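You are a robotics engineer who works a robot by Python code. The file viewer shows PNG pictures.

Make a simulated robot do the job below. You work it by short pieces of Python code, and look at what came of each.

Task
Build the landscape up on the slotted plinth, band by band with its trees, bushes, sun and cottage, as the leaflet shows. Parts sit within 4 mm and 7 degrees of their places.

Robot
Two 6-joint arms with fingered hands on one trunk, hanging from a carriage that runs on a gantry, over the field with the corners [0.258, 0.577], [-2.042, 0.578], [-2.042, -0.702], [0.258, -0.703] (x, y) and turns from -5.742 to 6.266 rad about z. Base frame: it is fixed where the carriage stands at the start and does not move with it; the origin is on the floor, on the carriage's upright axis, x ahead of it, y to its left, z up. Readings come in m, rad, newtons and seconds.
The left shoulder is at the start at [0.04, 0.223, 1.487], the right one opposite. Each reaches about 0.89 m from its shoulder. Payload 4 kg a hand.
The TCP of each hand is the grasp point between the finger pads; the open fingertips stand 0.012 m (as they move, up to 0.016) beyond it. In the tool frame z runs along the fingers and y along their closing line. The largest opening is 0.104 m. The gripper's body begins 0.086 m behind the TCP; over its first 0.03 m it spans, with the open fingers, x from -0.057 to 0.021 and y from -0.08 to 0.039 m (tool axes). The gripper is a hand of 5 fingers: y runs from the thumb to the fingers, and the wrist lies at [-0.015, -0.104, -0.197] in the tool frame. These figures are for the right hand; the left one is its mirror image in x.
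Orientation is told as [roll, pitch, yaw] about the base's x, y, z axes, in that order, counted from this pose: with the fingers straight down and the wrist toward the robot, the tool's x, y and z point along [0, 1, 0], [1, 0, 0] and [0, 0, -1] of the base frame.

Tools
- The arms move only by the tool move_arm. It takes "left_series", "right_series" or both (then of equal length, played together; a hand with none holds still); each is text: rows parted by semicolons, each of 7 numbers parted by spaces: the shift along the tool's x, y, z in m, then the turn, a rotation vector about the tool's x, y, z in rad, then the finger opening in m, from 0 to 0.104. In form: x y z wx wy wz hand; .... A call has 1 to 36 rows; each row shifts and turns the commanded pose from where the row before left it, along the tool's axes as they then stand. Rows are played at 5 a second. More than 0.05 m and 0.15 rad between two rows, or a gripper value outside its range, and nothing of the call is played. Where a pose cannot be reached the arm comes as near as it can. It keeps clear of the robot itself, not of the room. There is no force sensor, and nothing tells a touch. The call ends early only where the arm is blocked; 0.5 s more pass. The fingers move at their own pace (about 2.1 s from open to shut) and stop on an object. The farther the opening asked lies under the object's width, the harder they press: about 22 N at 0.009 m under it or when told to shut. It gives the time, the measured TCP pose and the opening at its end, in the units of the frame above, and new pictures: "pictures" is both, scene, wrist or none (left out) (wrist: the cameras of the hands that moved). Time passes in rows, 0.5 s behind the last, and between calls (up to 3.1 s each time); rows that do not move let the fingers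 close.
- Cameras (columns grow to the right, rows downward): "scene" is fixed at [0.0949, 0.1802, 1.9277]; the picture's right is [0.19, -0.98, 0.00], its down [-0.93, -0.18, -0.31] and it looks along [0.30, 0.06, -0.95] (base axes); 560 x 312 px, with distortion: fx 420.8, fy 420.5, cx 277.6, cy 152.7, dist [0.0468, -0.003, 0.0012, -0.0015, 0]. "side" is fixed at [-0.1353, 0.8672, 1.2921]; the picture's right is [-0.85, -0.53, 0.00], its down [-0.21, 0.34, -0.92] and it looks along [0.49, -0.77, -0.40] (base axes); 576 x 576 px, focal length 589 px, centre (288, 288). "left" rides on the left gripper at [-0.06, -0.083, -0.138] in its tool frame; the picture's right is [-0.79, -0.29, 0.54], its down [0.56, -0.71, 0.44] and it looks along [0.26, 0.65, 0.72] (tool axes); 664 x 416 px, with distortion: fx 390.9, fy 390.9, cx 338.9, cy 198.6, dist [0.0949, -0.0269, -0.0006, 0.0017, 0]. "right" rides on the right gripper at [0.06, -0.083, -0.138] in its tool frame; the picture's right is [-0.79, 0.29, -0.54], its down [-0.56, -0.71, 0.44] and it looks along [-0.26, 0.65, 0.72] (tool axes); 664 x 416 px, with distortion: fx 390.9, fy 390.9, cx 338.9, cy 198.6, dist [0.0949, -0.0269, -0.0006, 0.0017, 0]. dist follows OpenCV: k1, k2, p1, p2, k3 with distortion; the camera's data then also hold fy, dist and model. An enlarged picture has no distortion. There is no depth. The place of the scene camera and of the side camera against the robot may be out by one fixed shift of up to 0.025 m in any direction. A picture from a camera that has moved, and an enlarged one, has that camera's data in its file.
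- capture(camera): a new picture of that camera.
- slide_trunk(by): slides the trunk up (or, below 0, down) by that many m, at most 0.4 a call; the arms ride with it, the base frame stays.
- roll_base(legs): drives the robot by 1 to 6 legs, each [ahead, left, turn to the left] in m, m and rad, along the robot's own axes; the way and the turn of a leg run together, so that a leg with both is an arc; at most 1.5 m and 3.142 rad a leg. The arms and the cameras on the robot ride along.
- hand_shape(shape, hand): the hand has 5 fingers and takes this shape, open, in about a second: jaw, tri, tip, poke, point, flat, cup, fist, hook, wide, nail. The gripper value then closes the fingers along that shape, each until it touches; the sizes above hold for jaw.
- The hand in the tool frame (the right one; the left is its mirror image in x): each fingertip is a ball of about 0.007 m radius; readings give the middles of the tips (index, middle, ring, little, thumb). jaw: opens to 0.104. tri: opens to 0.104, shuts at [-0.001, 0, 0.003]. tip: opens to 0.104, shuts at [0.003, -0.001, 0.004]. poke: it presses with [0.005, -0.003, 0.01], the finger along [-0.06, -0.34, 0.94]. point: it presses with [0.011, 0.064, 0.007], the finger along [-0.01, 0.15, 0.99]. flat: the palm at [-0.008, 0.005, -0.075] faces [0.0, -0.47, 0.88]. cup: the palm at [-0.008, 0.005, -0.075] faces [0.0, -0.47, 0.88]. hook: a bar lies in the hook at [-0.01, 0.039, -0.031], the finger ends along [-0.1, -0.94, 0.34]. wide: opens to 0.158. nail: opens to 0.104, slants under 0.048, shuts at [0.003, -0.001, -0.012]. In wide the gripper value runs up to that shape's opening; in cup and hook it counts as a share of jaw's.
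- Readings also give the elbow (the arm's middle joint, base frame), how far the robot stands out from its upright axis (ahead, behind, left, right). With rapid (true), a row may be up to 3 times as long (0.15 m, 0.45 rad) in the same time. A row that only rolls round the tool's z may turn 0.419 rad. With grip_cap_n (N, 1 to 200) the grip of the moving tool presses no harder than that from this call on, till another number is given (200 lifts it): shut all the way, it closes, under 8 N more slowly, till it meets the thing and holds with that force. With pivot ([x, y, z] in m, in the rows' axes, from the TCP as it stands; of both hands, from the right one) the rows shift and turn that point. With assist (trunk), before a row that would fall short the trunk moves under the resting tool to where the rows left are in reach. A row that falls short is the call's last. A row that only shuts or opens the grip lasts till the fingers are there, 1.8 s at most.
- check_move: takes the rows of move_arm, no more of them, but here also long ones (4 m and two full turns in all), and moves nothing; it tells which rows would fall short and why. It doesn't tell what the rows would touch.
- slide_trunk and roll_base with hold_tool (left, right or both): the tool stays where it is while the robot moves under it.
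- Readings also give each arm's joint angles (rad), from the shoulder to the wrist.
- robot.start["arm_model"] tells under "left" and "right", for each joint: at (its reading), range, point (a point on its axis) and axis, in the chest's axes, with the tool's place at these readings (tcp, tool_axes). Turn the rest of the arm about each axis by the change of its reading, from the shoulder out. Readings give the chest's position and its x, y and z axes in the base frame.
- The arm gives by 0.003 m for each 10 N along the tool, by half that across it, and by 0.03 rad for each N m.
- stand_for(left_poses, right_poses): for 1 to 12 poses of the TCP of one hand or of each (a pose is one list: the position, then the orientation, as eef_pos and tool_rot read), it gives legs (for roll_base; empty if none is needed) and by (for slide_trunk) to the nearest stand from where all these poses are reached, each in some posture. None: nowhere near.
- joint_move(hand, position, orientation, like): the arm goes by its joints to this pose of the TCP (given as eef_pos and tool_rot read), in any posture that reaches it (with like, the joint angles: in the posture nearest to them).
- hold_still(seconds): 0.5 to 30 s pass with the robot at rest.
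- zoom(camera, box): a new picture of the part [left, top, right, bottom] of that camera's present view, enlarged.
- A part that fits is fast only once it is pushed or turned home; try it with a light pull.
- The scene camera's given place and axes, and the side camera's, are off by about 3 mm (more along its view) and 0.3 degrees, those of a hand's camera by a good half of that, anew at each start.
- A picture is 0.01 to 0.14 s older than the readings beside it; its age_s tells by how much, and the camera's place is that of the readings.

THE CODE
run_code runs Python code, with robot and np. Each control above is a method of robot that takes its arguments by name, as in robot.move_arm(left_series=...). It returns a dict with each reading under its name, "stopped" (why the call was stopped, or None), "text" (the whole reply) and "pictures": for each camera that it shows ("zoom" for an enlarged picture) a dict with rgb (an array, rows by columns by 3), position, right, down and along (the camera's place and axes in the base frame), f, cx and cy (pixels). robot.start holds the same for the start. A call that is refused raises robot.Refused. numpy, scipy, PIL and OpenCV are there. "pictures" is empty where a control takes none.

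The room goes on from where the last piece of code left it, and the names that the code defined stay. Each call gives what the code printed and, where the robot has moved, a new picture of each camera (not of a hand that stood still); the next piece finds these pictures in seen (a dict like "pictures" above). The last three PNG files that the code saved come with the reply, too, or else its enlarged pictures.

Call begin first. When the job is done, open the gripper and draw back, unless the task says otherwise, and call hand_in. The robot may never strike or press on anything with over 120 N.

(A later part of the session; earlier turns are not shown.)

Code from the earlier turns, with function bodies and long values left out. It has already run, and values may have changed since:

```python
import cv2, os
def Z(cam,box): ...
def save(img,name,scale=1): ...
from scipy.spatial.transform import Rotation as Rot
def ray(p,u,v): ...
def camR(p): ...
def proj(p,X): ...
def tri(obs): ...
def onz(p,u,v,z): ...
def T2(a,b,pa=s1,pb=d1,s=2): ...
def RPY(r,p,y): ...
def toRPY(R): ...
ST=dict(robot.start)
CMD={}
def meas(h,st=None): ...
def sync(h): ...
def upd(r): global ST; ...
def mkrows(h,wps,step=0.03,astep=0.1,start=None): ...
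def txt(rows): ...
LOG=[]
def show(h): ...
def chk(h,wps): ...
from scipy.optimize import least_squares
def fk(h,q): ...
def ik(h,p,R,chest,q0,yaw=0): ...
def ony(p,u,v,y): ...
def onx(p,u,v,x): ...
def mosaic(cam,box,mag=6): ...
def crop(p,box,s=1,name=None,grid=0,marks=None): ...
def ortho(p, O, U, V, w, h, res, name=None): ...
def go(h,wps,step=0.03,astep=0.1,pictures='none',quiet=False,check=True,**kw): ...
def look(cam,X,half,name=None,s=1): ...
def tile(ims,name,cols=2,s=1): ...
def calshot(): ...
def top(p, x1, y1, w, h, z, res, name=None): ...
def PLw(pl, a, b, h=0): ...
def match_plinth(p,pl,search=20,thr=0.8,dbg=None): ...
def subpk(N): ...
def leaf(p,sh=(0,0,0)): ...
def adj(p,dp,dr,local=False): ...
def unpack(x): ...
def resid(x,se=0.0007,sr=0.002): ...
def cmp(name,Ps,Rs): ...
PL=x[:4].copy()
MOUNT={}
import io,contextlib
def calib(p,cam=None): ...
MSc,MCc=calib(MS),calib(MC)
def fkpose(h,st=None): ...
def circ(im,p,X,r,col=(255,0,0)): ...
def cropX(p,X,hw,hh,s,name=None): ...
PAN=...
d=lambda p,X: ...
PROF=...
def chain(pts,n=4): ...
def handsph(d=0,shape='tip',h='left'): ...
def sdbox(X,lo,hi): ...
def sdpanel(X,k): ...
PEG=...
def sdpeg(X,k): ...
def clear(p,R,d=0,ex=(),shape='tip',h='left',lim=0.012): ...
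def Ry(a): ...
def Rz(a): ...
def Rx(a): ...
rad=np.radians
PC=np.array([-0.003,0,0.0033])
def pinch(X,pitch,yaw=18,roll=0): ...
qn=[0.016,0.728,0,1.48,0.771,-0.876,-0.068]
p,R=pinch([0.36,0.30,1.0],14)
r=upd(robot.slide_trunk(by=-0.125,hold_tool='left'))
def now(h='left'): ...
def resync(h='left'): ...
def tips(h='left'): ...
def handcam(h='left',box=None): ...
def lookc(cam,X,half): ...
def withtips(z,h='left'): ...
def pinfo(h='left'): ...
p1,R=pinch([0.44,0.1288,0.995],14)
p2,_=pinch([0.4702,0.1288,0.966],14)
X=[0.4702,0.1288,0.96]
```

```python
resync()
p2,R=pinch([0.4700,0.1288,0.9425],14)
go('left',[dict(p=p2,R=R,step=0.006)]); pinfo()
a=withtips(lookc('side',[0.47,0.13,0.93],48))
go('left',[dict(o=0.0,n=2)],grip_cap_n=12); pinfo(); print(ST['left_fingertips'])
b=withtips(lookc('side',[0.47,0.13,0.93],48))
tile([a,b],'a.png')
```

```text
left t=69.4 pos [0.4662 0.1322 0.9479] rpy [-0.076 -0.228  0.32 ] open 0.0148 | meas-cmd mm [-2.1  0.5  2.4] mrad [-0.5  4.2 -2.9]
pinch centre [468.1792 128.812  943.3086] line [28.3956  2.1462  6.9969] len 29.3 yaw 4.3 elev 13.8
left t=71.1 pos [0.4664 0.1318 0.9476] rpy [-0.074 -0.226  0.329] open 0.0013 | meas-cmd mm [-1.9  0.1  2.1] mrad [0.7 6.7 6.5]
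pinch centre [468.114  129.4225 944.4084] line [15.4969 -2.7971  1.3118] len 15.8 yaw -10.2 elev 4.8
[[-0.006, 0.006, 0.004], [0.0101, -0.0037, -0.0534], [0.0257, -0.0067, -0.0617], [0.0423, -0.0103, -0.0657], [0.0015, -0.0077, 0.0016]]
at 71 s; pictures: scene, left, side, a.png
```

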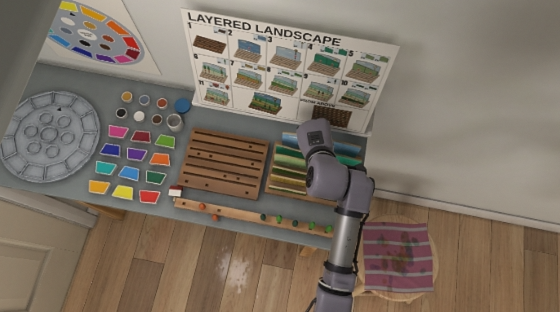

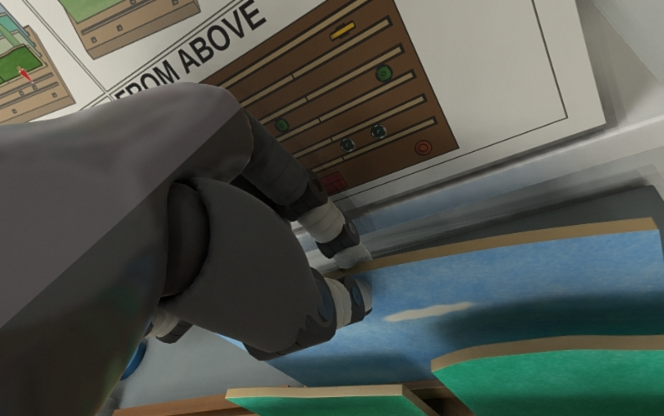

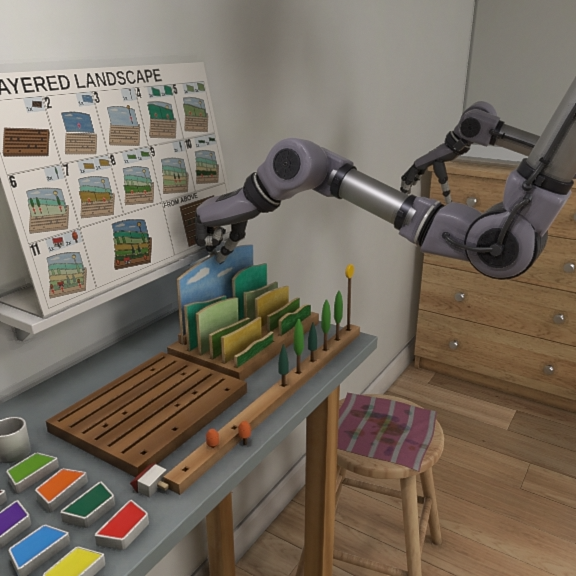

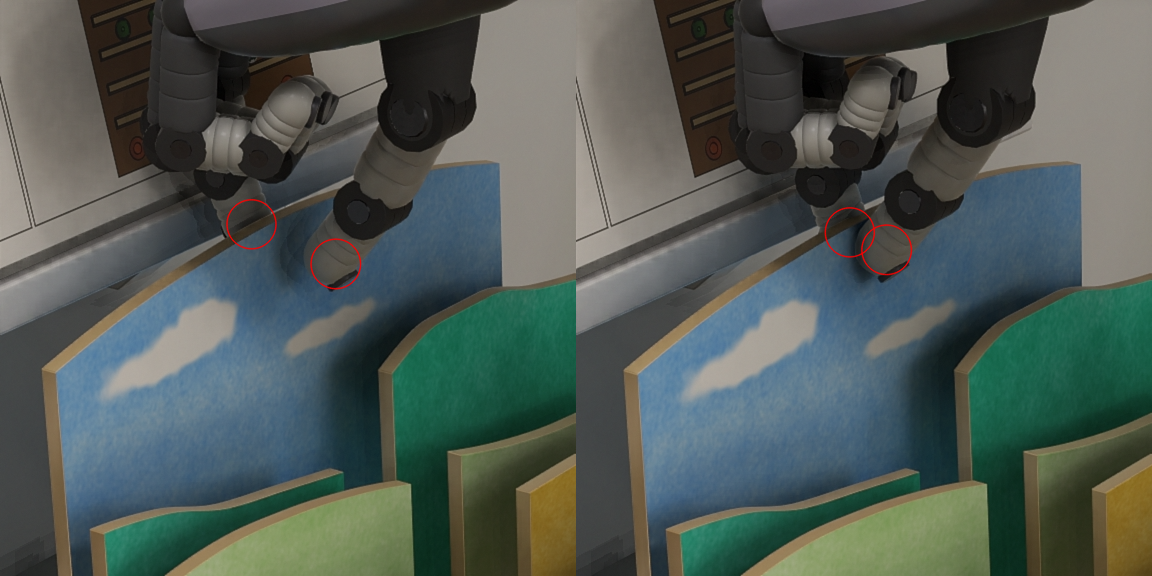

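```python
def rel(h,d=(0,0,0),rot=None,about=None,**kw):
    c=CMD[h]; p=c['p'].copy(); R=c['R'].copy()
    if rot is not None:
        A=p+R@PC if about is None else np.array(about)
        p=A+rot@(p-A); R=rot@R
    return dict(p=p+np.array(d,float),R=R,**kw)
go('left',rel('left',(0.001,0,0),Rz(rad(8)),astep=0.035)); pinfo(); print(ST['left_fingertips'])
go('left',rel('left',(0,0,0.015),step=0.004)); pinfo(); print(ST['left_fingertips'])
tile([withtips(lookc('side',[0.47,0.15,0.89],80)),lookc('scene',[0.47,0.13,0.93],56)],'a.png')
```

```text
left t=72.3 pos [0.4683 0.1323 0.9468] rpy [-0.077 -0.227  0.466] open 0.0014 | meas-cmd mm [-0.6  0.9  1.3] mrad [-2.4  4.6  3.2]
pinch centre [468.9921 129.3641 944.3204] line [13.9525 -0.9189  0.6798] len 14.0 yaw -3.8 elev 2.8
[[-0.0054, 0.0042, 0.0042], [0.0096, -0.003, -0.0578], [0.0273, -0.0049, -0.066], [0.0434, -0.0071, -0.0701], [0.0015, -0.0077, 0.0016]]
left t=73.3 pos [0.4685 0.1325 0.962 ] rpy [-0.077 -0.225  0.466] open 0.0014 | meas-cmd mm [-0.4  1.1  1.5] mrad [-3.3  6.4  3.2]
pinch centre [469.1017 130.237  958.878 ] line [13.9542 -0.9075  0.6599] len 14.0 yaw -3.7 elev 2.7
[[-0.0054, 0.0042, 0.0042], [0.0096, -0.003, -0.0578], [0.0273, -0.0049, -0.066], [0.0434, -0.0071, -0.0701], [0.0015, -0.0077, 0.0016]]
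at 73 s; pictures: scene, left, side, a.png
```

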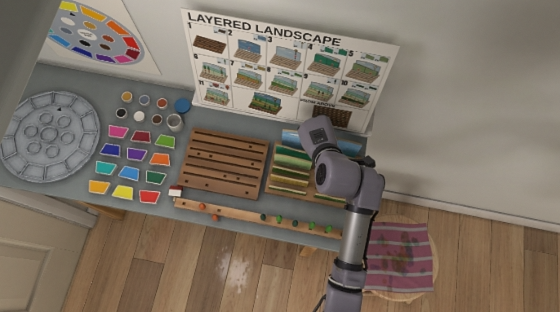

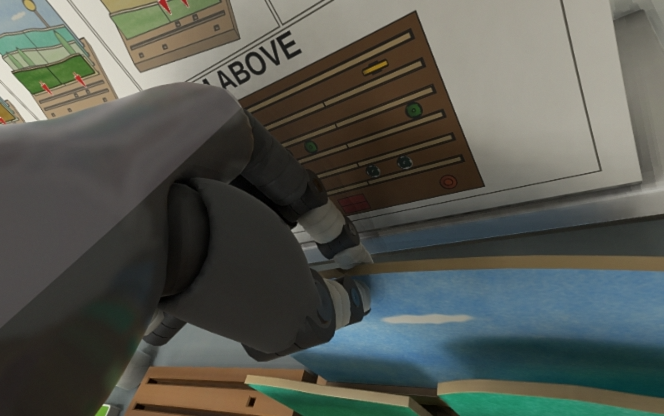

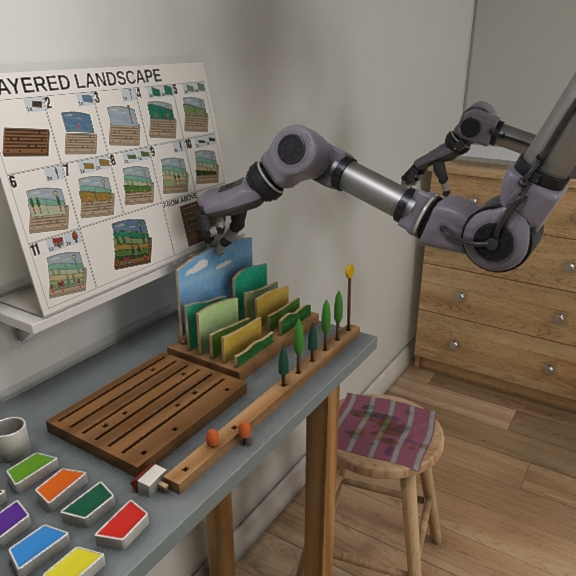

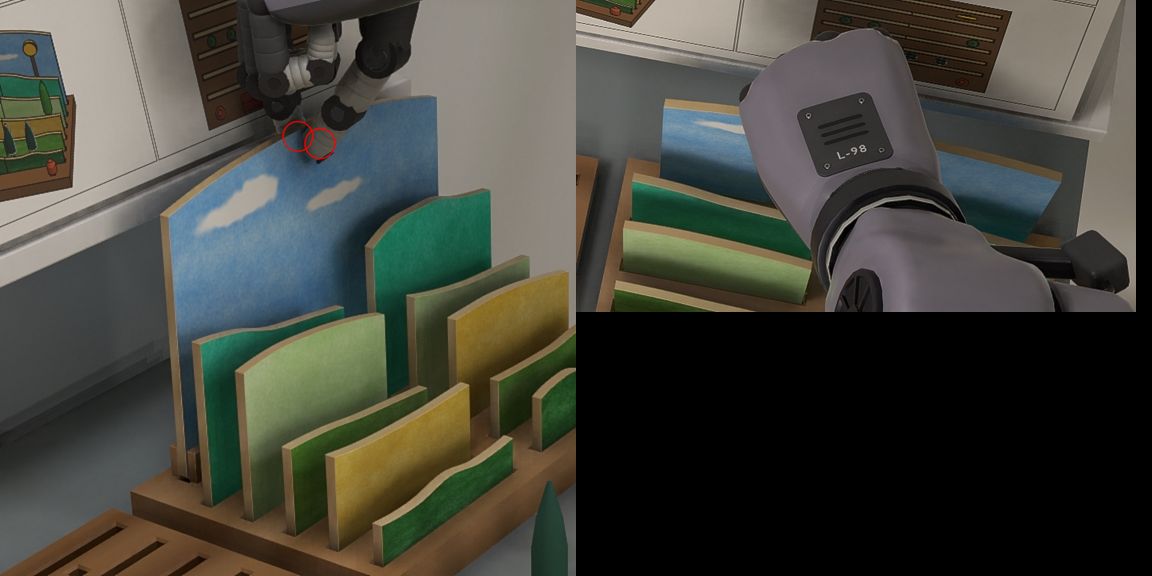

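```python
go('left',rel('left',(0,0,0.022),step=0.004)); pinfo(); print(ST['left_fingertips'])
za=lookc('side',[0.47,0.17,0.91],70); zb=lookc('scene',[0.47,0.13,0.95],56)
save(za,'a.png',2); save(zb,'b.png',2)
```

```text
left t=75.0 pos [0.4701 0.133  0.985 ] rpy [-0.077 -0.225  0.464] open 0.0014 | meas-cmd mm [1.2 1.6 2.5] mrad [-3.3  6.4  1.2]
pinch centre [470.2594 130.0343 982.6205] line [13.9523 -0.9308  0.6676] len 14.0 yaw -3.8 elev 2.7
[[-0.0054, 0.0042, 0.0042], [0.0096, -0.003, -0.0578], [0.0273, -0.0049, -0.066], [0.0434, -0.0071, -0.0701], [0.0015, -0.0077, 0.0016]]
at 75 s; pictures: scene, left, side, a.png, b.png
```

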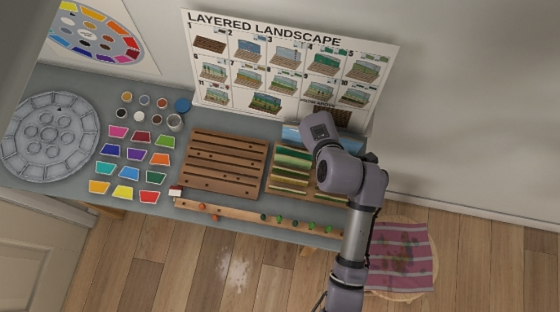

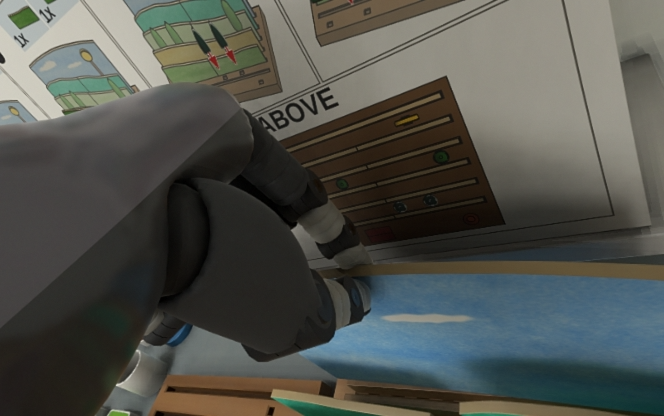

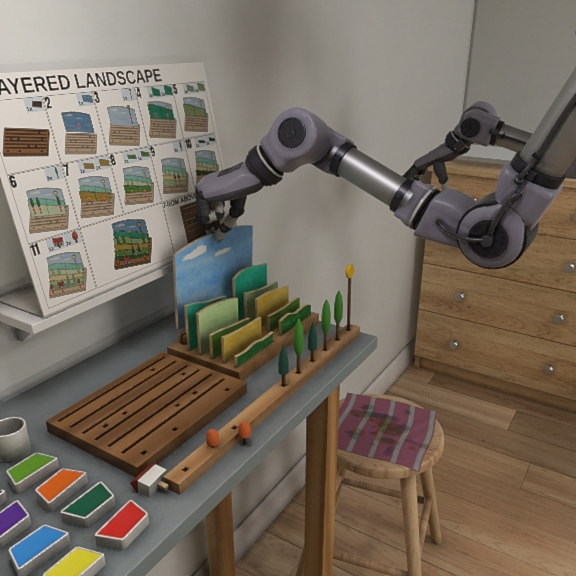

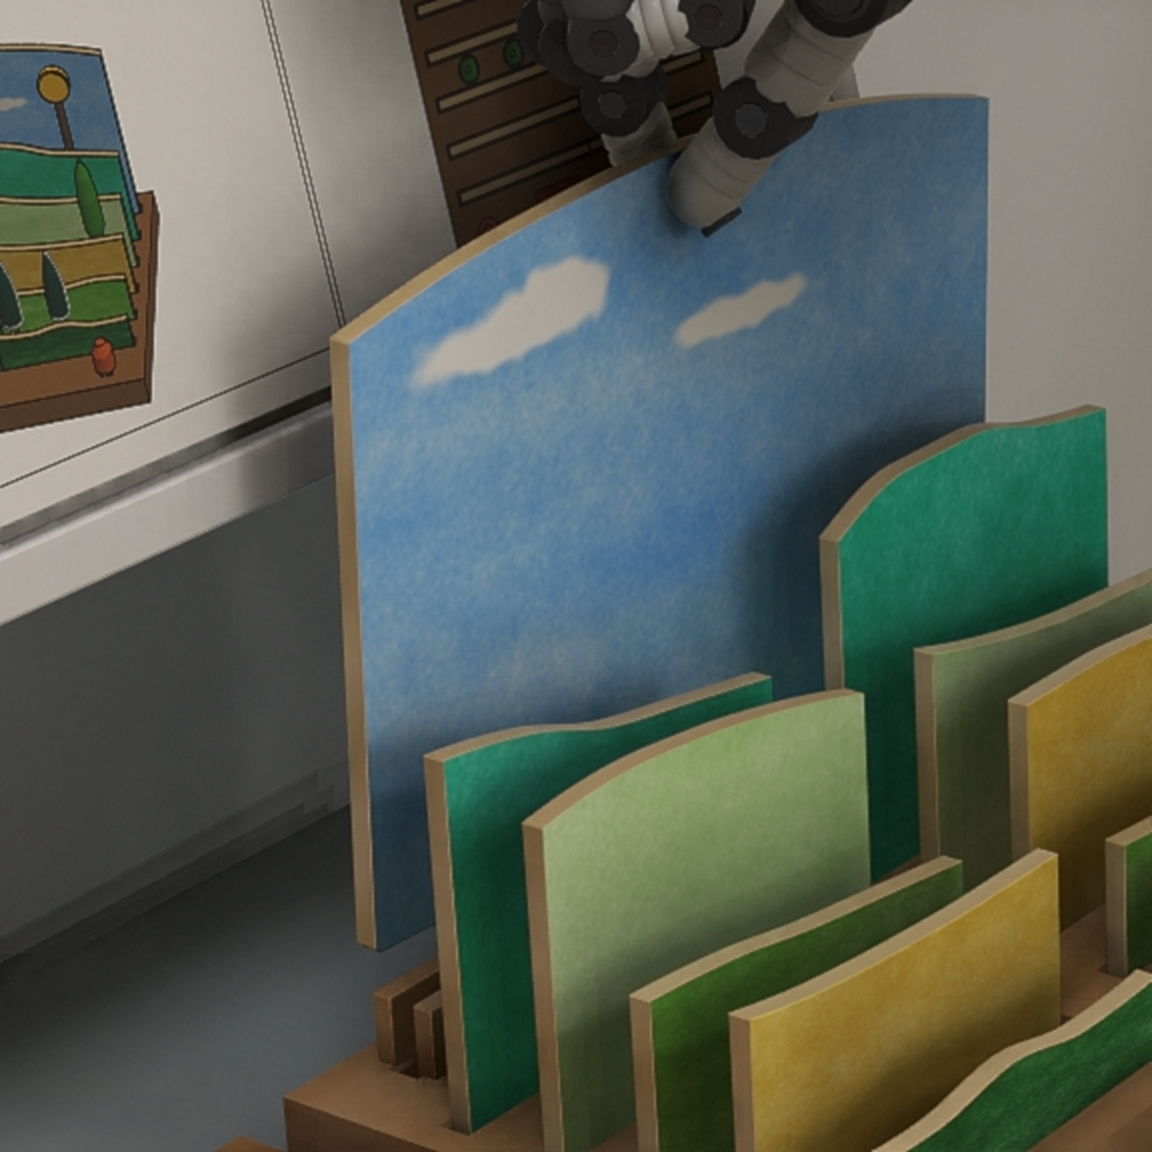

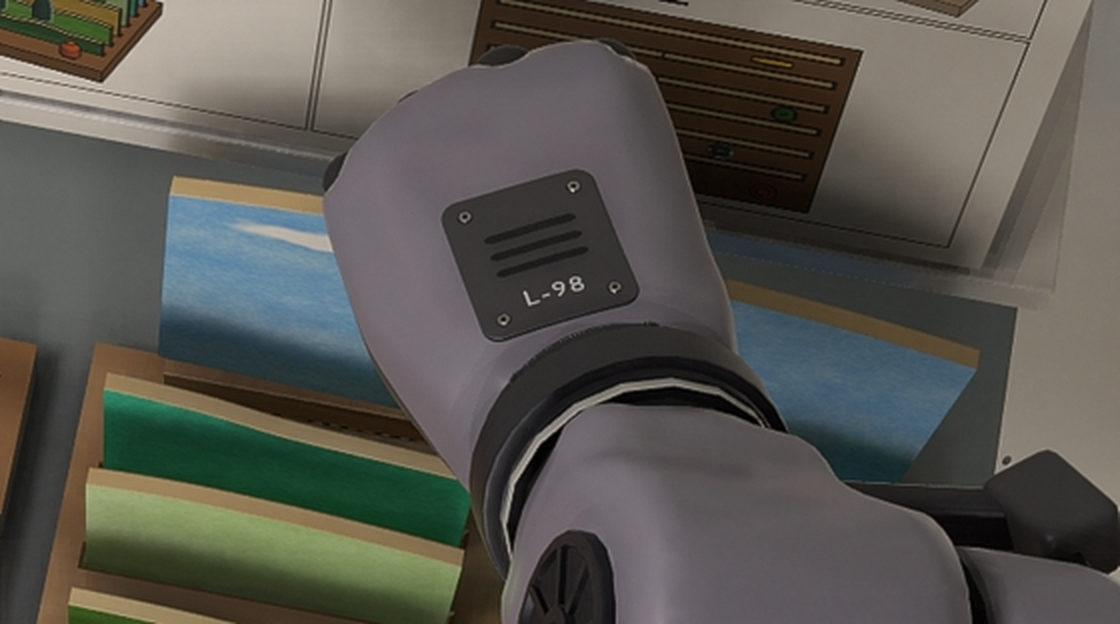

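```python
TH=0.0044; DEP=0.012
def corners(k):
    W=PAN[k][2]; hl=PROF[k][0]/1000+DEP; hr=PROF[k][-1]/1000+DEP; c={}
    for f,xx in(('F',-TH/2),('B',TH/2)):
        c[f+'Lt']=(xx,W/2,hl);c[f+'Rt']=(xx,-W/2,hr);c[f+'Lb']=(xx,W/2,0);c[f+'Rb']=(xx,-W/2,0)
    return {a:np.array(b) for a,b in c.items()}
def P6(v): return np.array(v[:3]),Rot.from_euler('xyz',v[3:6]).as_matrix()
def V6(p,R): return np.r_[p,Rot.from_matrix(R).as_euler('xyz')]
def fitpicks(k,picks,v0):
    c=corners(k)
    def f(v):
        p,R=P6(v); return np.concatenate([proj(z,p+R@c[n])[0]-np.array(uv)/s for z,n,uv,s in picks]+[(v-v0)*[100,100,100,10,10,10]])
    s=least_squares(f,v0,x_scale=0.001); print('res px',np.round(s.fun[:-6],1)); return s.x
def pv(v,t=''): print(t,'foot mm',np.round(v[:3]*1000,2),'rot deg (x,y,z)',np.round(np.degrees(v[3:]),2))
v=fitpicks('sky',[(za,'FLt',(349,344),2),(za,'FRt',(988,98),2),(za,'FLb',(378,951),2),(za,'BLb',(359,945),2),(za,'BLt',(331,338),2),(zb,'FLt',(170,195),2),(zb,'FRt',(978,368),2),(zb,'FLb',(158,355),2)],np.array([0.47,0.129,0.848,0,0,0.]))
pv(v)
print(tri([(za,349/2,344/2),(zb,170/2,195/2)]),tri([(za,378/2,951/2),(zb,158/2,355/2)]),tri([(za,988/2,98/2),(zb,978/2,368/2)]))
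```

```text
res px [-0.2  0.7 -0.3  1.  -0.2 -1.5  1.2 -1.5  0.3  1.2  0.  -0.6 -0.7 -0.  -0.4  0.1]
 foot mm [473.76 131.34 848.72] rot deg (x,y,z) [ 0.91 -1.54 -1.34]
(array([0.47  , 0.2291, 0.9781]), [0.00014221697902939664, 0.00014221697902951002]) (array([0.4742, 0.2308, 0.8494]), [0.00010534641280142148, 0.00010534641280137455]) (array([0.4657, 0.0296, 0.975 ]), [4.210084877306074e-05, 4.2100848773047235e-05])
at 75 s; pictures: none, as the robot has not moved
```

```python
DEP=0.013
from scipy.ndimage import map_coordinates, gaussian_filter
from scipy.interpolate import PchipInterpolator
HELD={}
def sethold(k,v,h='left'):
    p,R=now(h); a,B=P6(v); HELD.update(k=k,t=R.T@(a-p),R=R.T@B,v=np.array(v),h=h)
def predict():
    p,R=now(HELD['h']); return V6(p+R@HELD['t'],R@HELD['R'])
def bring(target,rot=(0,0,0),**kw):
    # waypoint that takes the held thing from its last measured pose HELD['v'] (at command HELD['c']) to target
    a,B=P6(HELD['v']); cp,cR=HELD['c']; Q=Rot.from_euler('xyz',rot).as_matrix()@B.T
    return dict(p=np.array(target)+Q@(cp-a),R=Q@cR,**kw)
def mark(k,v,h='left'):
    sethold(k,v,h); HELD['c']=(CMD[h]['p'].copy(),CMD[h]['R'].copy())
def occluded(z,X,ex,h='left',hand=True):
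    o=np.array(z['position']); D=o-X; Ld=np.linalg.norm(D,axis=1); D=D/Ld[:,None]; occ=np.zeros(len(X),bool)
    if hand:
        p,R=now(h); names,A=handsph(0,'tip',h); Cc=p+A[:,:3]@R.T
        for c_,r_,n in zip(Cc,A[:,3],names):
            if z['cam']==h and (n=='cam' or np.linalg.norm(c_-o)<0.08): continue
            t=((c_-X)*D).sum(1); dd=np.linalg.norm(X+D*t[:,None]-c_,axis=1); occ|=(dd<r_+0.003)&(t>-r_)&(t<Ld)
    for k in PAN:
        if k in ex: continue
        for xx in(-0.0022,0.0022):
            t=(PAN[k][0]+xx-X[:,0])/D[:,0]; Y=X+D*t[:,None]; Y[:,0]=PAN[k][0]; occ|=(t>0.001)&(sdpanel(Y,k)<0.001)
    for k in PEG:
        if k in ex: continue
        t=((np.array(PEG[k][:2])-X[:,:2])*D[:,:2]).sum(1)/(D[:,:2]**2).sum(1); Y=X+D*t[:,None]; occ|=(t>0.001)&(sdpeg(Y,k)<0.002)
    return occ
def panel_edges(k,z,v):
    c=corners(k); p,R=P6(v); cl=R.T@(np.array(z['position'])-p); W=PAN[k][2]; E=[]
    def seg(a,b,n): 
        for t in np.linspace(0.06,0.94,n): E.append((c[a]*(1-t)+c[b]*t,c[b]-c[a]))
    seg('FLb','FRb',30); seg('FLb','FLt',16); seg('FRb','FRt',16)
    if cl[1]>W/2+0.1: seg('BLb','BLt',16); seg('BLb','FLb',2); seg('FLt','BLt',3)
    if z['cam']!='side':
        f=PchipInterpolator(np.linspace(0,1,5),np.array(PROF[k])/1000+DEP)
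        for t in(0.01,0.03,0.05,0.24,0.26,0.49,0.51,0.74,0.76,0.95,0.97,0.99):
            for xx in(-TH/2,TH/2): E.append((np.array([xx,W/2-t*W,float(f(t))]),np.array([0,-W,float(f(t,1))])))
    return np.array([e[0] for e in E]),np.array([e[1]/np.linalg.norm(e[1]) for e in E])
def edge_search(z,X,T,rng):
    if 'f32' not in z: z['f32']=gaussian_filter(z['rgb'].astype(np.float32),(0.8,0.8,0))
    uv=proj(z,X); tn=proj(z,X+T*0.0005)-uv; tn/=np.linalg.norm(tn,axis=1)[:,None]; n=np.c_[-tn[:,1],tn[:,0]]
    ppm=z['f']/((X-z['position'])@camR(z)[:,2]); Rr=max(2.5,rng*np.median(ppm)); s=np.arange(-Rr-1,Rr+1.01,0.25)
    H,W=z['rgb'].shape[:2]; prof=0
    for o in(-3,-1.5,0,1.5,3):
        P=uv[:,None,:]+n[:,None,:]*s[None,:,None]+tn[:,None,:]*o
        prof=prof+np.stack([map_coordinates(z['f32'][...,c],[P[...,1],P[...,0]],order=1,mode='nearest') for c in range(3)],-1)/5
    g=np.linalg.norm(prof[:,8:]-prof[:,:-8],axis=2); sc_=s[4:-4]; gw=g*np.exp(-0.5*(sc_/Rr/0.8)**2); i=gw.argmax(1)
    # climb to the unweighted peak
    for _ in range(6):
        ar=np.arange(len(i)); l=np.maximum(i-1,0); r_=np.minimum(i+1,g.shape[1]-1); i=np.where(g[ar,l]>g[ar,i],l,np.where(g[ar,r_]>g[ar,i],r_,i))
    ok=(g[np.arange(len(i)),i]>5)&(i>0)&(i<g.shape[1]-1)&(uv[:,0]>6)&(uv[:,0]<W-6)&(uv[:,1]>6)&(uv[:,1]<H-6)
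    return uv+n*sc_[i][:,None],n,ppm,ok
def fit_edges(edgefn,views,v0,ex,rngs=(0.003,0.0015,0.0008,0.0005),zmin=None,prior=(0.003,0.05),verbose=True):
    v=np.array(v0,float); nv=len(views); sh=np.zeros((nv,2))
    for rng in rngs:
        data=[]
        for j,z in enumerate(views):
            Xl,Tl=edgefn(z,v); p,R=P6(v); X=p+Xl@R.T; keep=~occluded(z,X,ex,HELD.get('h','left'))
            if zmin is not None: keep&=X[:,2]>zmin
            if keep.sum()<2: data.append(None); continue
            tgt,n,ppm,ok=edge_search(z,X[keep],Tl[keep]@R.T,rng)
            data.append((Xl[keep][ok],tgt[ok],n[ok],ppm[ok]) if ok.sum() else None)
        def f(w):
            p,R=P6(w); r=[(w[:3]-v0[:3])/prior[0]*0.2,(w[3:]-v0[3:])/prior[1]*0.2]
            for z,d_ in zip(views,data):
                if d_ is None: continue
                r.append(((proj(z,p+d_[0]@R.T)-d_[1])*d_[2]).sum(1)/d_[3]*1000*z.get('w',1))
            return np.concatenate(r)
        s=least_squares(f,v,loss='cauchy',f_scale=max(rng*1000/4,0.15),x_scale=0.001); v=s.x
    r=s.fun[6:]; 
    if verbose: print('edges',[0 if d_ is None else len(d_[0]) for d_ in data],'inliers %.0f%%'%(100*np.mean(abs(r)<0.3)),'med %.2f mm'%np.median(abs(r)))
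    return v
def wire(z,k,v,slot=None):
    q=dict(z); im=z['rgb'].copy(); c=corners(k); p,R=P6(v)
    for n,X in c.items():
        u,w=proj(z,p+R@X)[0]
        if abs(u)<5000 and abs(w)<5000 and (n[0]=='F' or n[1]=='L'): cv2.circle(im,(int(u*16),int(w*16)),40,(255,0,0),1,cv2.LINE_AA,4)
    q['rgb']=im; return q
def measure(k,v0=None,rngs=(0.003,0.0015,0.0008,0.0005),name='a.png',scene=True,held=True):
    v0=predict() if v0 is None else np.array(v0); p,R=P6(v0); W=PAN[k][2]; Hh=max(PROF[k])/1000+DEP; mid=p+R@[0,0,Hh/2]
    views=[lookc('side',mid,max(48,(max(W*0.8,Hh+W*0.4))*0.62*589/np.linalg.norm(mid-MSc['position'])))]
    if scene: views.append(lookc('scene',mid,max(47,W*0.7*420/1.1)))
    if held:
        hc=handcam('left',[250,157,664,416]); hc['w']=0.3; views.append(hc)
    v=fit_edges(lambda z,v:panel_edges(k,z,v),views,v0,[k],rngs,zmin=PL[2]+0.0005)
    pv(v,k); 
    if name: tile([wire(z,k,v) for z in views],name,3)
    if held: mark(k,v)
    return v
def slot(j,a): return PLw(PL,a,14+24*j)
mark('sky',v-np.array([0,0,0.0005,0,0,0]))
tg=slot(0,110); print(tg)
go('left',[bring([0.470,0.14,0.850],(0,0,PL[3]),astep=0.01),bring([0.468,tg[1],0.850],(0,0,PL[3]),step=0.02),bring(tg+[0,0,0.010],(0,0,PL[3]),step=0.006)]); pinfo()
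pv(predict(),'pred'); v=measure('sky')
```

```text
[0.4661 0.3761 0.8228]
left t=79.4 pos [0.4642 0.3773 0.9685] rpy [-0.078 -0.201  0.494] open 0.0019 | meas-cmd mm [-0.7 -0.9  1.4] mrad [0.3 0.2 5.4]
pinch centre [464.5813 374.7922 965.4406] line [14.3271  0.7069  0.5694] len 14.4 yaw 2.8 elev 2.3
pred foot mm [465.2  374.95 831.1 ] rot deg (x,y,z) [ 0.12 -0.25  0.39]
edges [83, 26, 36] inliers 78% med 0.11 mm
sky foot mm [467.22 373.81 831.74] rot deg (x,y,z) [-0.61 -0.97  1.54]
at 79 s; pictures: scene, left, side, a.png
```

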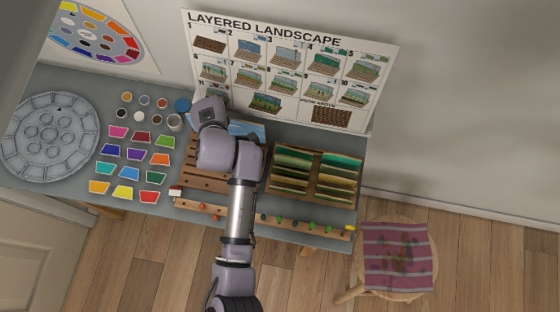

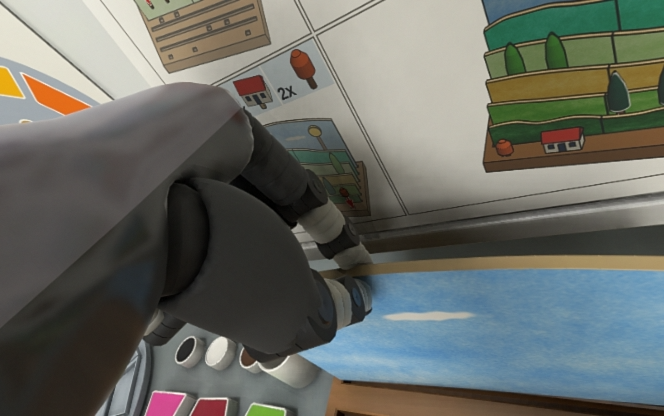

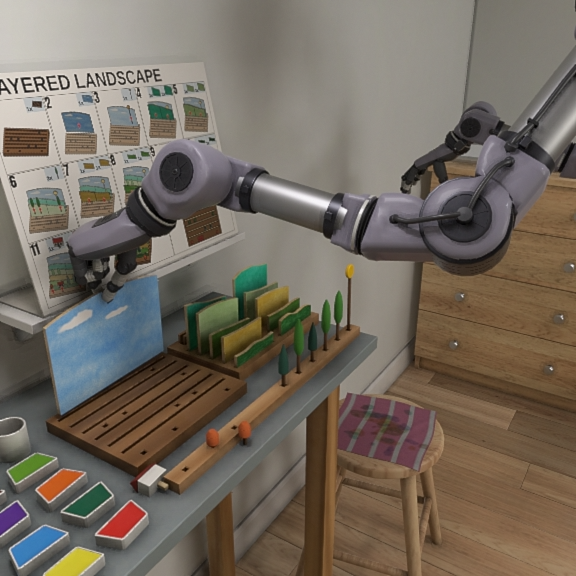

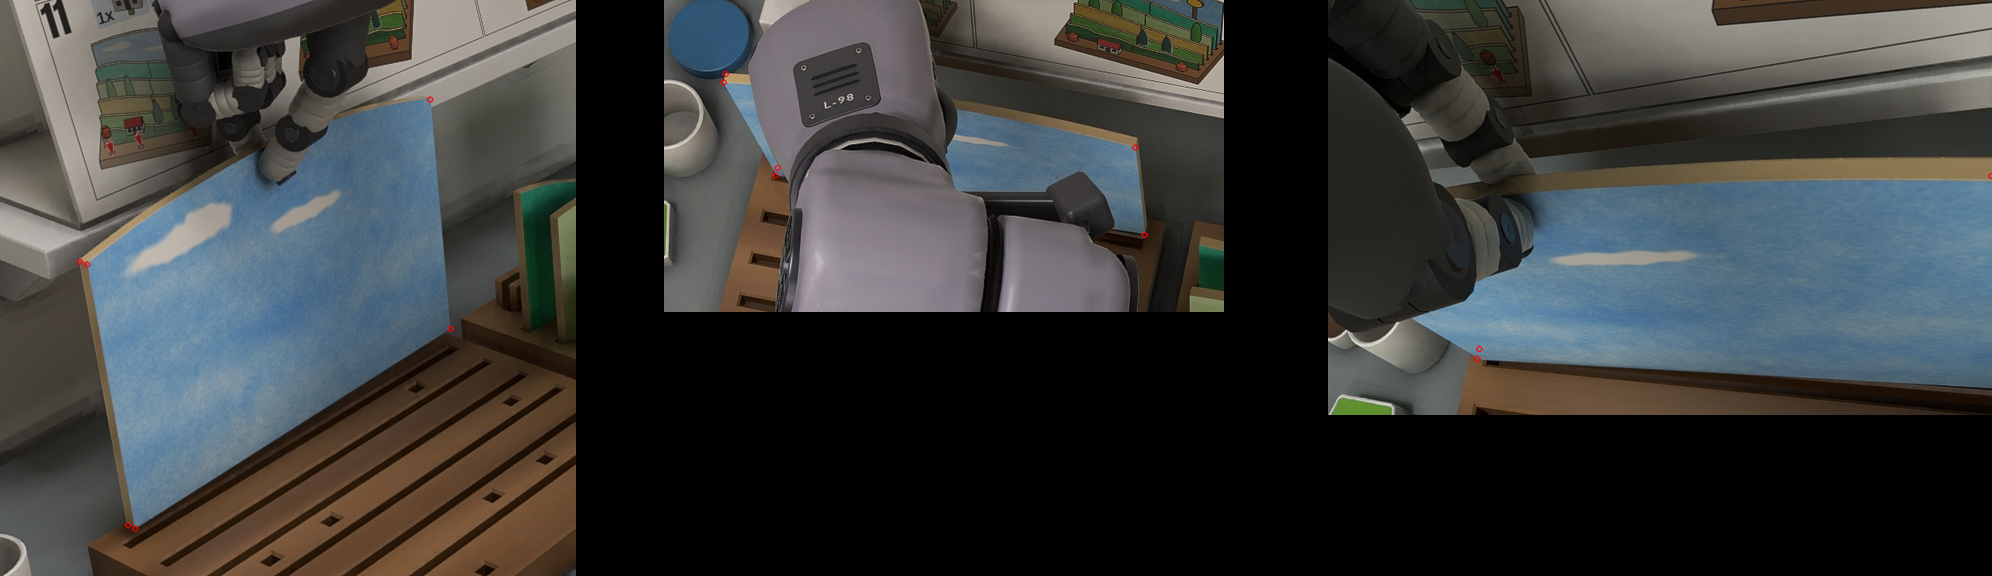

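```python
def pack(ims,name,H=420):
    out=[]
    for i in ims:
        i=i['rgb'] if isinstance(i,dict) else i
        out.append(cv2.resize(i,(int(i.shape[1]*H/i.shape[0]),H),interpolation=cv2.INTER_AREA))
    save(np.hstack(out),name)
def err(v,tg,t='err'):
    print(t,'mm',np.round((v[:3]-tg)*1000,2),'deg',np.round(np.degrees(v[3:]-[0,0,PL[3]]),2))
go('left',[bring(tg+[0,0,0.0035],(0,0,PL[3]),n=4)]); pinfo()
v=measure('sky',name=None); err(v,tg)
```

```text
left t=80.4 pos [0.4651 0.3795 0.9634] rpy [-0.064 -0.184  0.467] open 0.0018 | meas-cmd mm [-1.1  0.4  1.7] mrad [-5.6  4.6  5.5]
pinch centre [464.8229 376.2437 959.352 ] line [14.3495  0.3487  0.2434] len 14.4 yaw 1.4 elev 1.0
edges [83, 26, 13] inliers 71% med 0.12 mm
sky foot mm [464.61 375.02 826.31] rot deg (x,y,z) [-0.06  0.36  0.33]
err mm [-1.5  -1.12  3.51] deg [-0.06  0.36  0.19]
at 80 s; pictures: scene, left, side, 195_zoom.png, 196_zoom.png, 197_zoom.png
```

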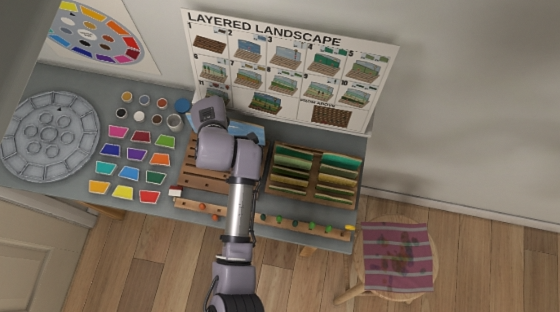

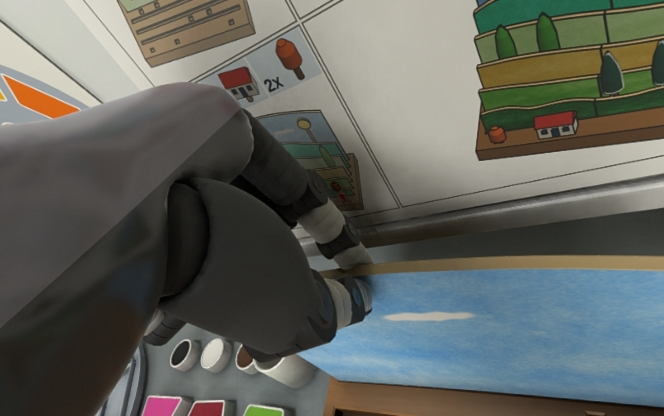

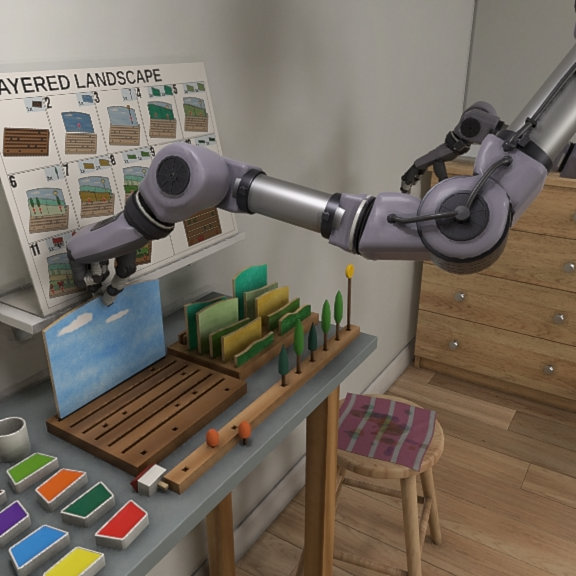

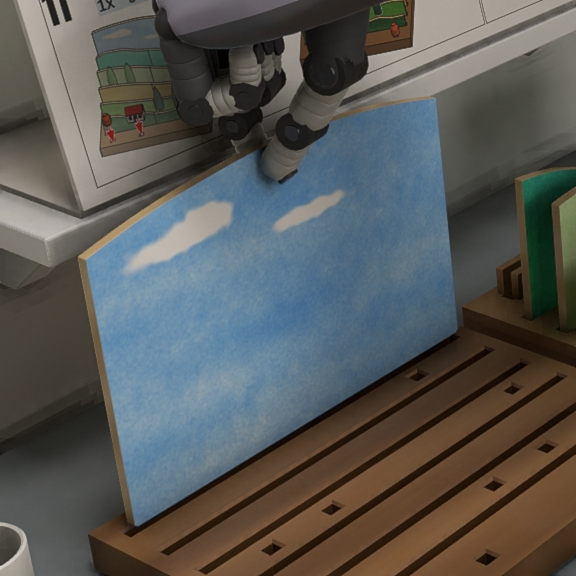

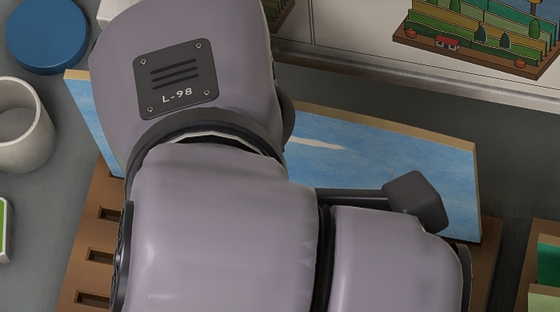

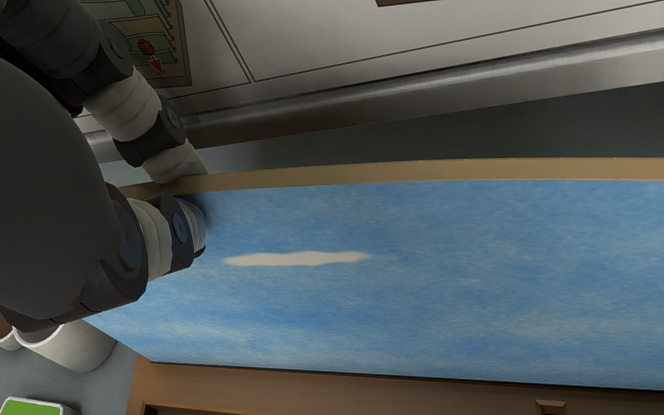

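```python
def servo(k,tg,h,tol=0.0004,rtol=(0.5,1.5,0.35),it=5,rot=(0,0,0),mfn=None):
    mfn=mfn or (lambda: measure(k,name=None,rngs=(0.002,0.001,0.0005)))
    v=HELD['v']; want=np.array(rot)+[0,0,PL[3]]
    for i in range(it):
        e=v[:3]-tg-[0,0,h]; er=v[3:]-want
        bad=np.degrees(abs(er))>rtol
        if max(abs(e[:2]))<tol and abs(e[2])<0.0012 and not bad.any(): break
        d=tg+[0,0,h]
        if abs(e[2])<0.0007: d[2]=v[2]
        go(HELD['h'],[bring(d,np.where(bad,want,v[3:]),n=3)],quiet=True)
        with contextlib.redirect_stdout(io.StringIO()): v=mfn()
        err(v,tg,' servo')
    return v
def feet(k,v,name='a.png'):
    p,R=P6(v); c=corners(k); ims=[]
    for n in('FLb','FRb'):
        z=wire(lookc('side',p+R@c[n],48),k,v); u,w=proj(z,p+R@c[n])[0]; ims.append(crop(z,[u-90,w-90,u+90,w+90],2))
    z=wire(lookc('scene',p+R@c['FRb'],47),k,v); u,w=proj(z,p+R@c['FRb'])[0]; ims.append(crop(z,[u-45,w-45,u+45,w+45],4))
    pack(ims,name,360)
v=servo('sky',tg,0.003); feet('sky',v)
```

```text
servo mm [1.74 0.33 3.3 ] deg [ 0.42 -0.94  0.79]
 servo mm [0.87 0.49 1.93] deg [ 0.23 -0.71  0.12]
 servo mm [-1.65  2.98  3.91] deg [1.11 0.02 1.09]
 servo mm [ 2.75 -0.47  2.42] deg [ 0.58 -0.39  1.13]
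 servo mm [ 1.51 -1.56  1.2 ] deg [-0.79 -2.11 -0.45]
at 85 s; pictures: scene, left, side, a.png
```

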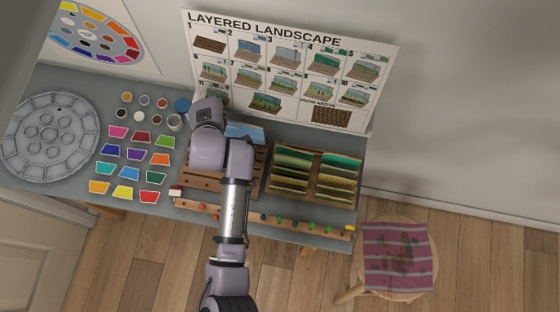

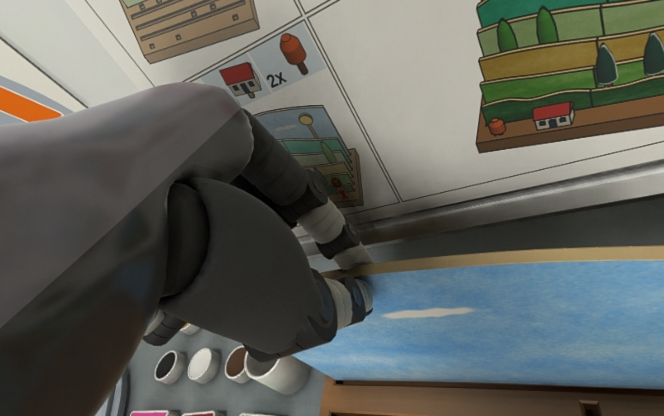

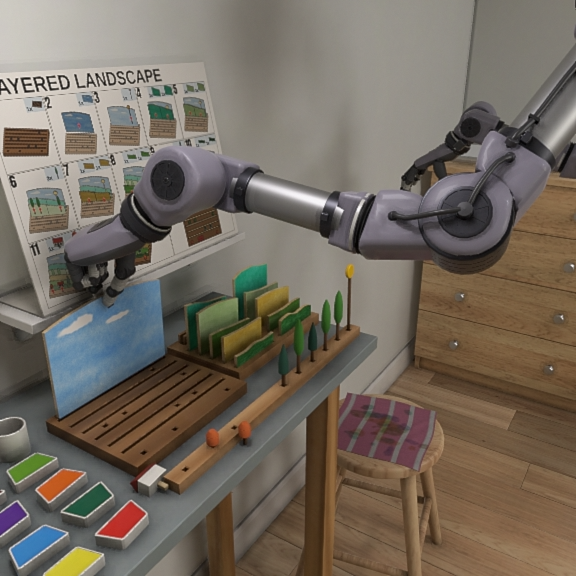

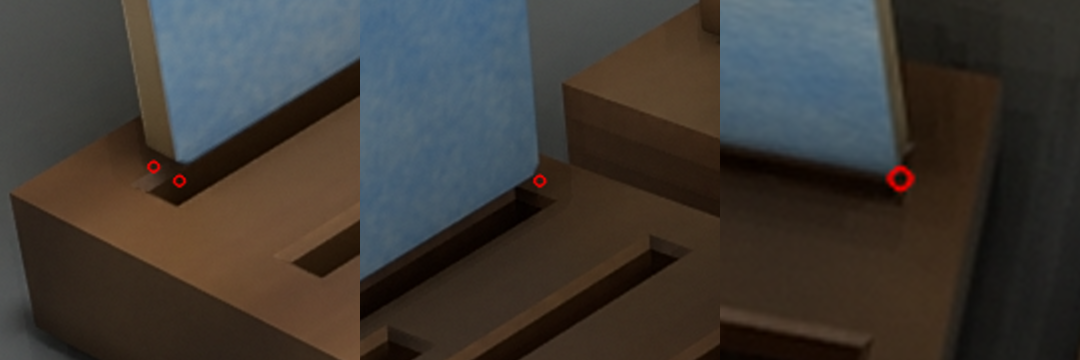

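```python
def panel_edges(k,z,v):
    c=corners(k); p,R=P6(v); W=PAN[k][2]; E=[]
    def seg(a,b,n,inn):
        for t in np.linspace(0.06,0.94,n): E.append((c[a]*(1-t)+c[b]*t,c[b]-c[a],inn))
    seg('FLb','FRb',30,(0,0,1)); seg('FLb','FLt',16,(0,-1,0)); seg('FRb','FRt',16,(0,1,0))
    f=PchipInterpolator(np.linspace(0,1,5),np.array(PROF[k])/1000+DEP)
    ts=(0.03,0.04,0.96,0.97) if z['cam']=='side' else (0.03,0.05,0.24,0.26,0.49,0.51,0.74,0.76,0.95,0.97)
    for t in ts: E.append((np.array([-TH/2,W/2-t*W,float(f(t))]),np.array([0,-W,float(f(t,1))]),(0,0,-1)))
    return np.array([e[0] for e in E]),np.array([e[1]/np.linalg.norm(e[1]) for e in E]),np.array([e[2] for e in E],float)
def edge_search(z,X,T,I,rng):
    if 'f32' not in z: z['f32']=gaussian_filter(z['rgb'].astype(np.float32),(0.7,0.7,0))
    uv=proj(z,X); tn=proj(z,X+T*0.0005)-uv; tn/=np.linalg.norm(tn,axis=1)[:,None]; n=np.c_[-tn[:,1],tn[:,0]]
    n*=-np.sign(((proj(z,X+I*0.0005)-uv)*n).sum(1))[:,None]   # outward
    ppm=z['f']/((X-z['position'])@camR(z)[:,2]); Rr=max(3,rng*np.median(ppm)); s=np.arange(-Rr-1,Rr+1.01,0.25)
    H,W=z['rgb'].shape[:2]; prof=0
    for o in(-3,-1.5,0,1.5,3):
        P=uv[:,None,:]+n[:,None,:]*s[None,:,None]+tn[:,None,:]*o
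        prof=prof+np.stack([map_coordinates(z['f32'][...,c],[P[...,1],P[...,0]],order=1,mode='nearest') for c in range(3)],-1)/5
    d=prof[:,8:]-prof[:,:-8]; m=(prof[:,8:]+prof[:,:-8])/2; mh=m/np.linalg.norm(m,axis=2,keepdims=True).clip(1)
    al=(d*mh).sum(2); ch=np.linalg.norm(d-al[...,None]*mh,axis=2)
    g=np.hypot(al*0.35,ch); sc_=s[4:-4]; N=len(X); i=np.zeros(N,int); ok=np.zeros(N,bool)
    for a in range(N):
        th=max(4.0,0.45*g[a].max()); j=np.argmax(g[a]>th)
        if g[a,j]<=th: continue
        while j<g.shape[1]-1 and g[a,j+1]>g[a,j]: j+=1
        i[a]=j; ok[a]=0<j<g.shape[1]-1
    ok&=(uv[:,0]>6)&(uv[:,0]<W-6)&(uv[:,1]>6)&(uv[:,1]<H-6)
    return uv+n*sc_[i][:,None],n,ppm,ok
FITQ={}
def fit_edges(edgefn,views,v0,ex,rngs=(0.003,0.002,0.0015),zmin=None,prior=(0.003,0.05),verbose=True):
    v=np.array(v0,float)
    for it,rng in enumerate(rngs):
        data=[]
        for j,z in enumerate(views):
            Xl,Tl,Il=edgefn(z,v); p,R=P6(v); X=p+Xl@R.T; keep=~occluded(z,X,ex,HELD.get('h','left'))
            if zmin is not None: keep&=X[:,2]>zmin
            if keep.sum()<2: data.append(None); continue
            tgt,n,ppm,ok=edge_search(z,X[keep],Tl[keep]@R.T,Il[keep]@R.T,rng)
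            data.append((Xl[keep][ok],tgt[ok],n[ok],ppm[ok]) if ok.sum() else None); z['pts']=tgt[ok]
        def f(w):
            p,R=P6(w); r=[(w[:3]-v0[:3])/prior[0]*0.2,(w[3:]-v0[3:])/prior[1]*0.2]
            for z,d_ in zip(views,data):
                if d_ is None: continue
                r.append(((proj(z,p+d_[0]@R.T)-d_[1])*d_[2]).sum(1)/d_[3]*1000*z.get('w',1))
            return np.concatenate(r)
        for fs in((1.0,0.3) if it==0 else (0.4,0.15)):
            s=least_squares(f,v,loss='cauchy',f_scale=fs,x_scale=0.001); v=s.x
    r=s.fun[6:]; FITQ.update(inl=np.mean(abs(r)<0.3),med=np.median(abs(r)),views=views,n=[0 if d_ is None else len(d_[0]) for d_ in data])
    if verbose: print('edges',FITQ['n'],'inliers %.0f%%'%(100*FITQ['inl']),'med %.2f mm'%FITQ['med'])
    return v
def dots(z):
    q=dict(z); im=z['rgb'].copy()
    for u,w in z.get('pts',[]): cv2.circle(im,(int(u*16),int(w*16)),14,(255,255,0),-1,cv2.LINE_AA,4)
    q['rgb']=im; return q
def measure(k,v0=None,rngs=(0.004,0.002,0.0015),name='a.png',scene=True,held=True,hw=0.2,zmin=None):
    v0=predict() if v0 is None else np.array(v0); p,R=P6(v0); W=PAN[k][2]; Hh=max(PROF[k])/1000+DEP; mid=p+R@[0,0,Hh/2]
    views=[lookc('side',mid,max(48,(max(W*0.8,Hh+W*0.4))*0.62*589/np.linalg.norm(mid-MSc['position'])))]
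    if scene: views.append(lookc('scene',mid,max(47,W*0.7*420/1.1)))
    if held and hw>0:
        hc=handcam('left',[250,157,664,416]); hc['w']=hw; views.append(hc)
    v=fit_edges(lambda z,v:panel_edges(k,z,v),views,v0,[k],rngs,zmin=PL[2]-0.002 if zmin is None else zmin)
    pv(v,k); 
    if name: pack([dots(wire(z,k,v)) for z in views],name,380)
    if held: mark(k,v)
    return v
v=measure('sky',name='b.png'); err(v,tg); feet('sky',v); pinfo(); show('left')
for l in LOG[-7:]: print(l[2]*1000,np.degrees(toRPY(l[3])),(l[4]-l[2])*1000)
```

```text
edges [66, 21, 28] inliers 82% med 0.08 mm
sky foot mm [467.2  374.52 825.6 ] rot deg (x,y,z) [-0.78 -1.83 -0.35]
err mm [ 1.09 -1.61  2.8 ] deg [-0.78 -1.83 -0.49]
pinch centre [462.0407 377.5582 959.7565] line [14.0251  0.3746  0.7794] len 14.1 yaw 1.5 elev 3.2
left t=85.0 pos [0.4615 0.3814 0.9626] rpy [-0.091 -0.176  0.419] open 0.0018 | meas-cmd mm [-2.6  0.4  0.8] mrad [-3.4  1.3  5.1]
[464.871  378.1992 967.1218] [ -4.4905 -11.5151  28.0009] [-0.671  -0.8992  1.3782]
[466.1514 379.1453 961.7453] [ -3.4948 -10.9196  26.4117] [-1.0514  0.3547  1.6547]
[467.6517 380.2618 961.7453] [ -3.4948 -10.9196  26.4117] [-1.5517 -0.1618  1.6547]
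[465.9646 379.9312 961.7453] [ -3.4948 -10.9196  25.6238] [-0.6646 -0.1312 -0.2453]
[465.0981 379.4454 962.8162] [ -3.4948 -10.9196  25.6238] [-2.0981  0.8546  1.5838]
[466.7439 379.0836 961.8791] [ -4.5208 -10.4605  24.7197] [-1.0439 -1.1836  2.7209]
[464.0588 380.9748 961.8371] [ -5.0613 -10.2293  23.6857] [-2.5588  0.4252  0.7629]
at 85 s; pictures: b.png, a.png
```

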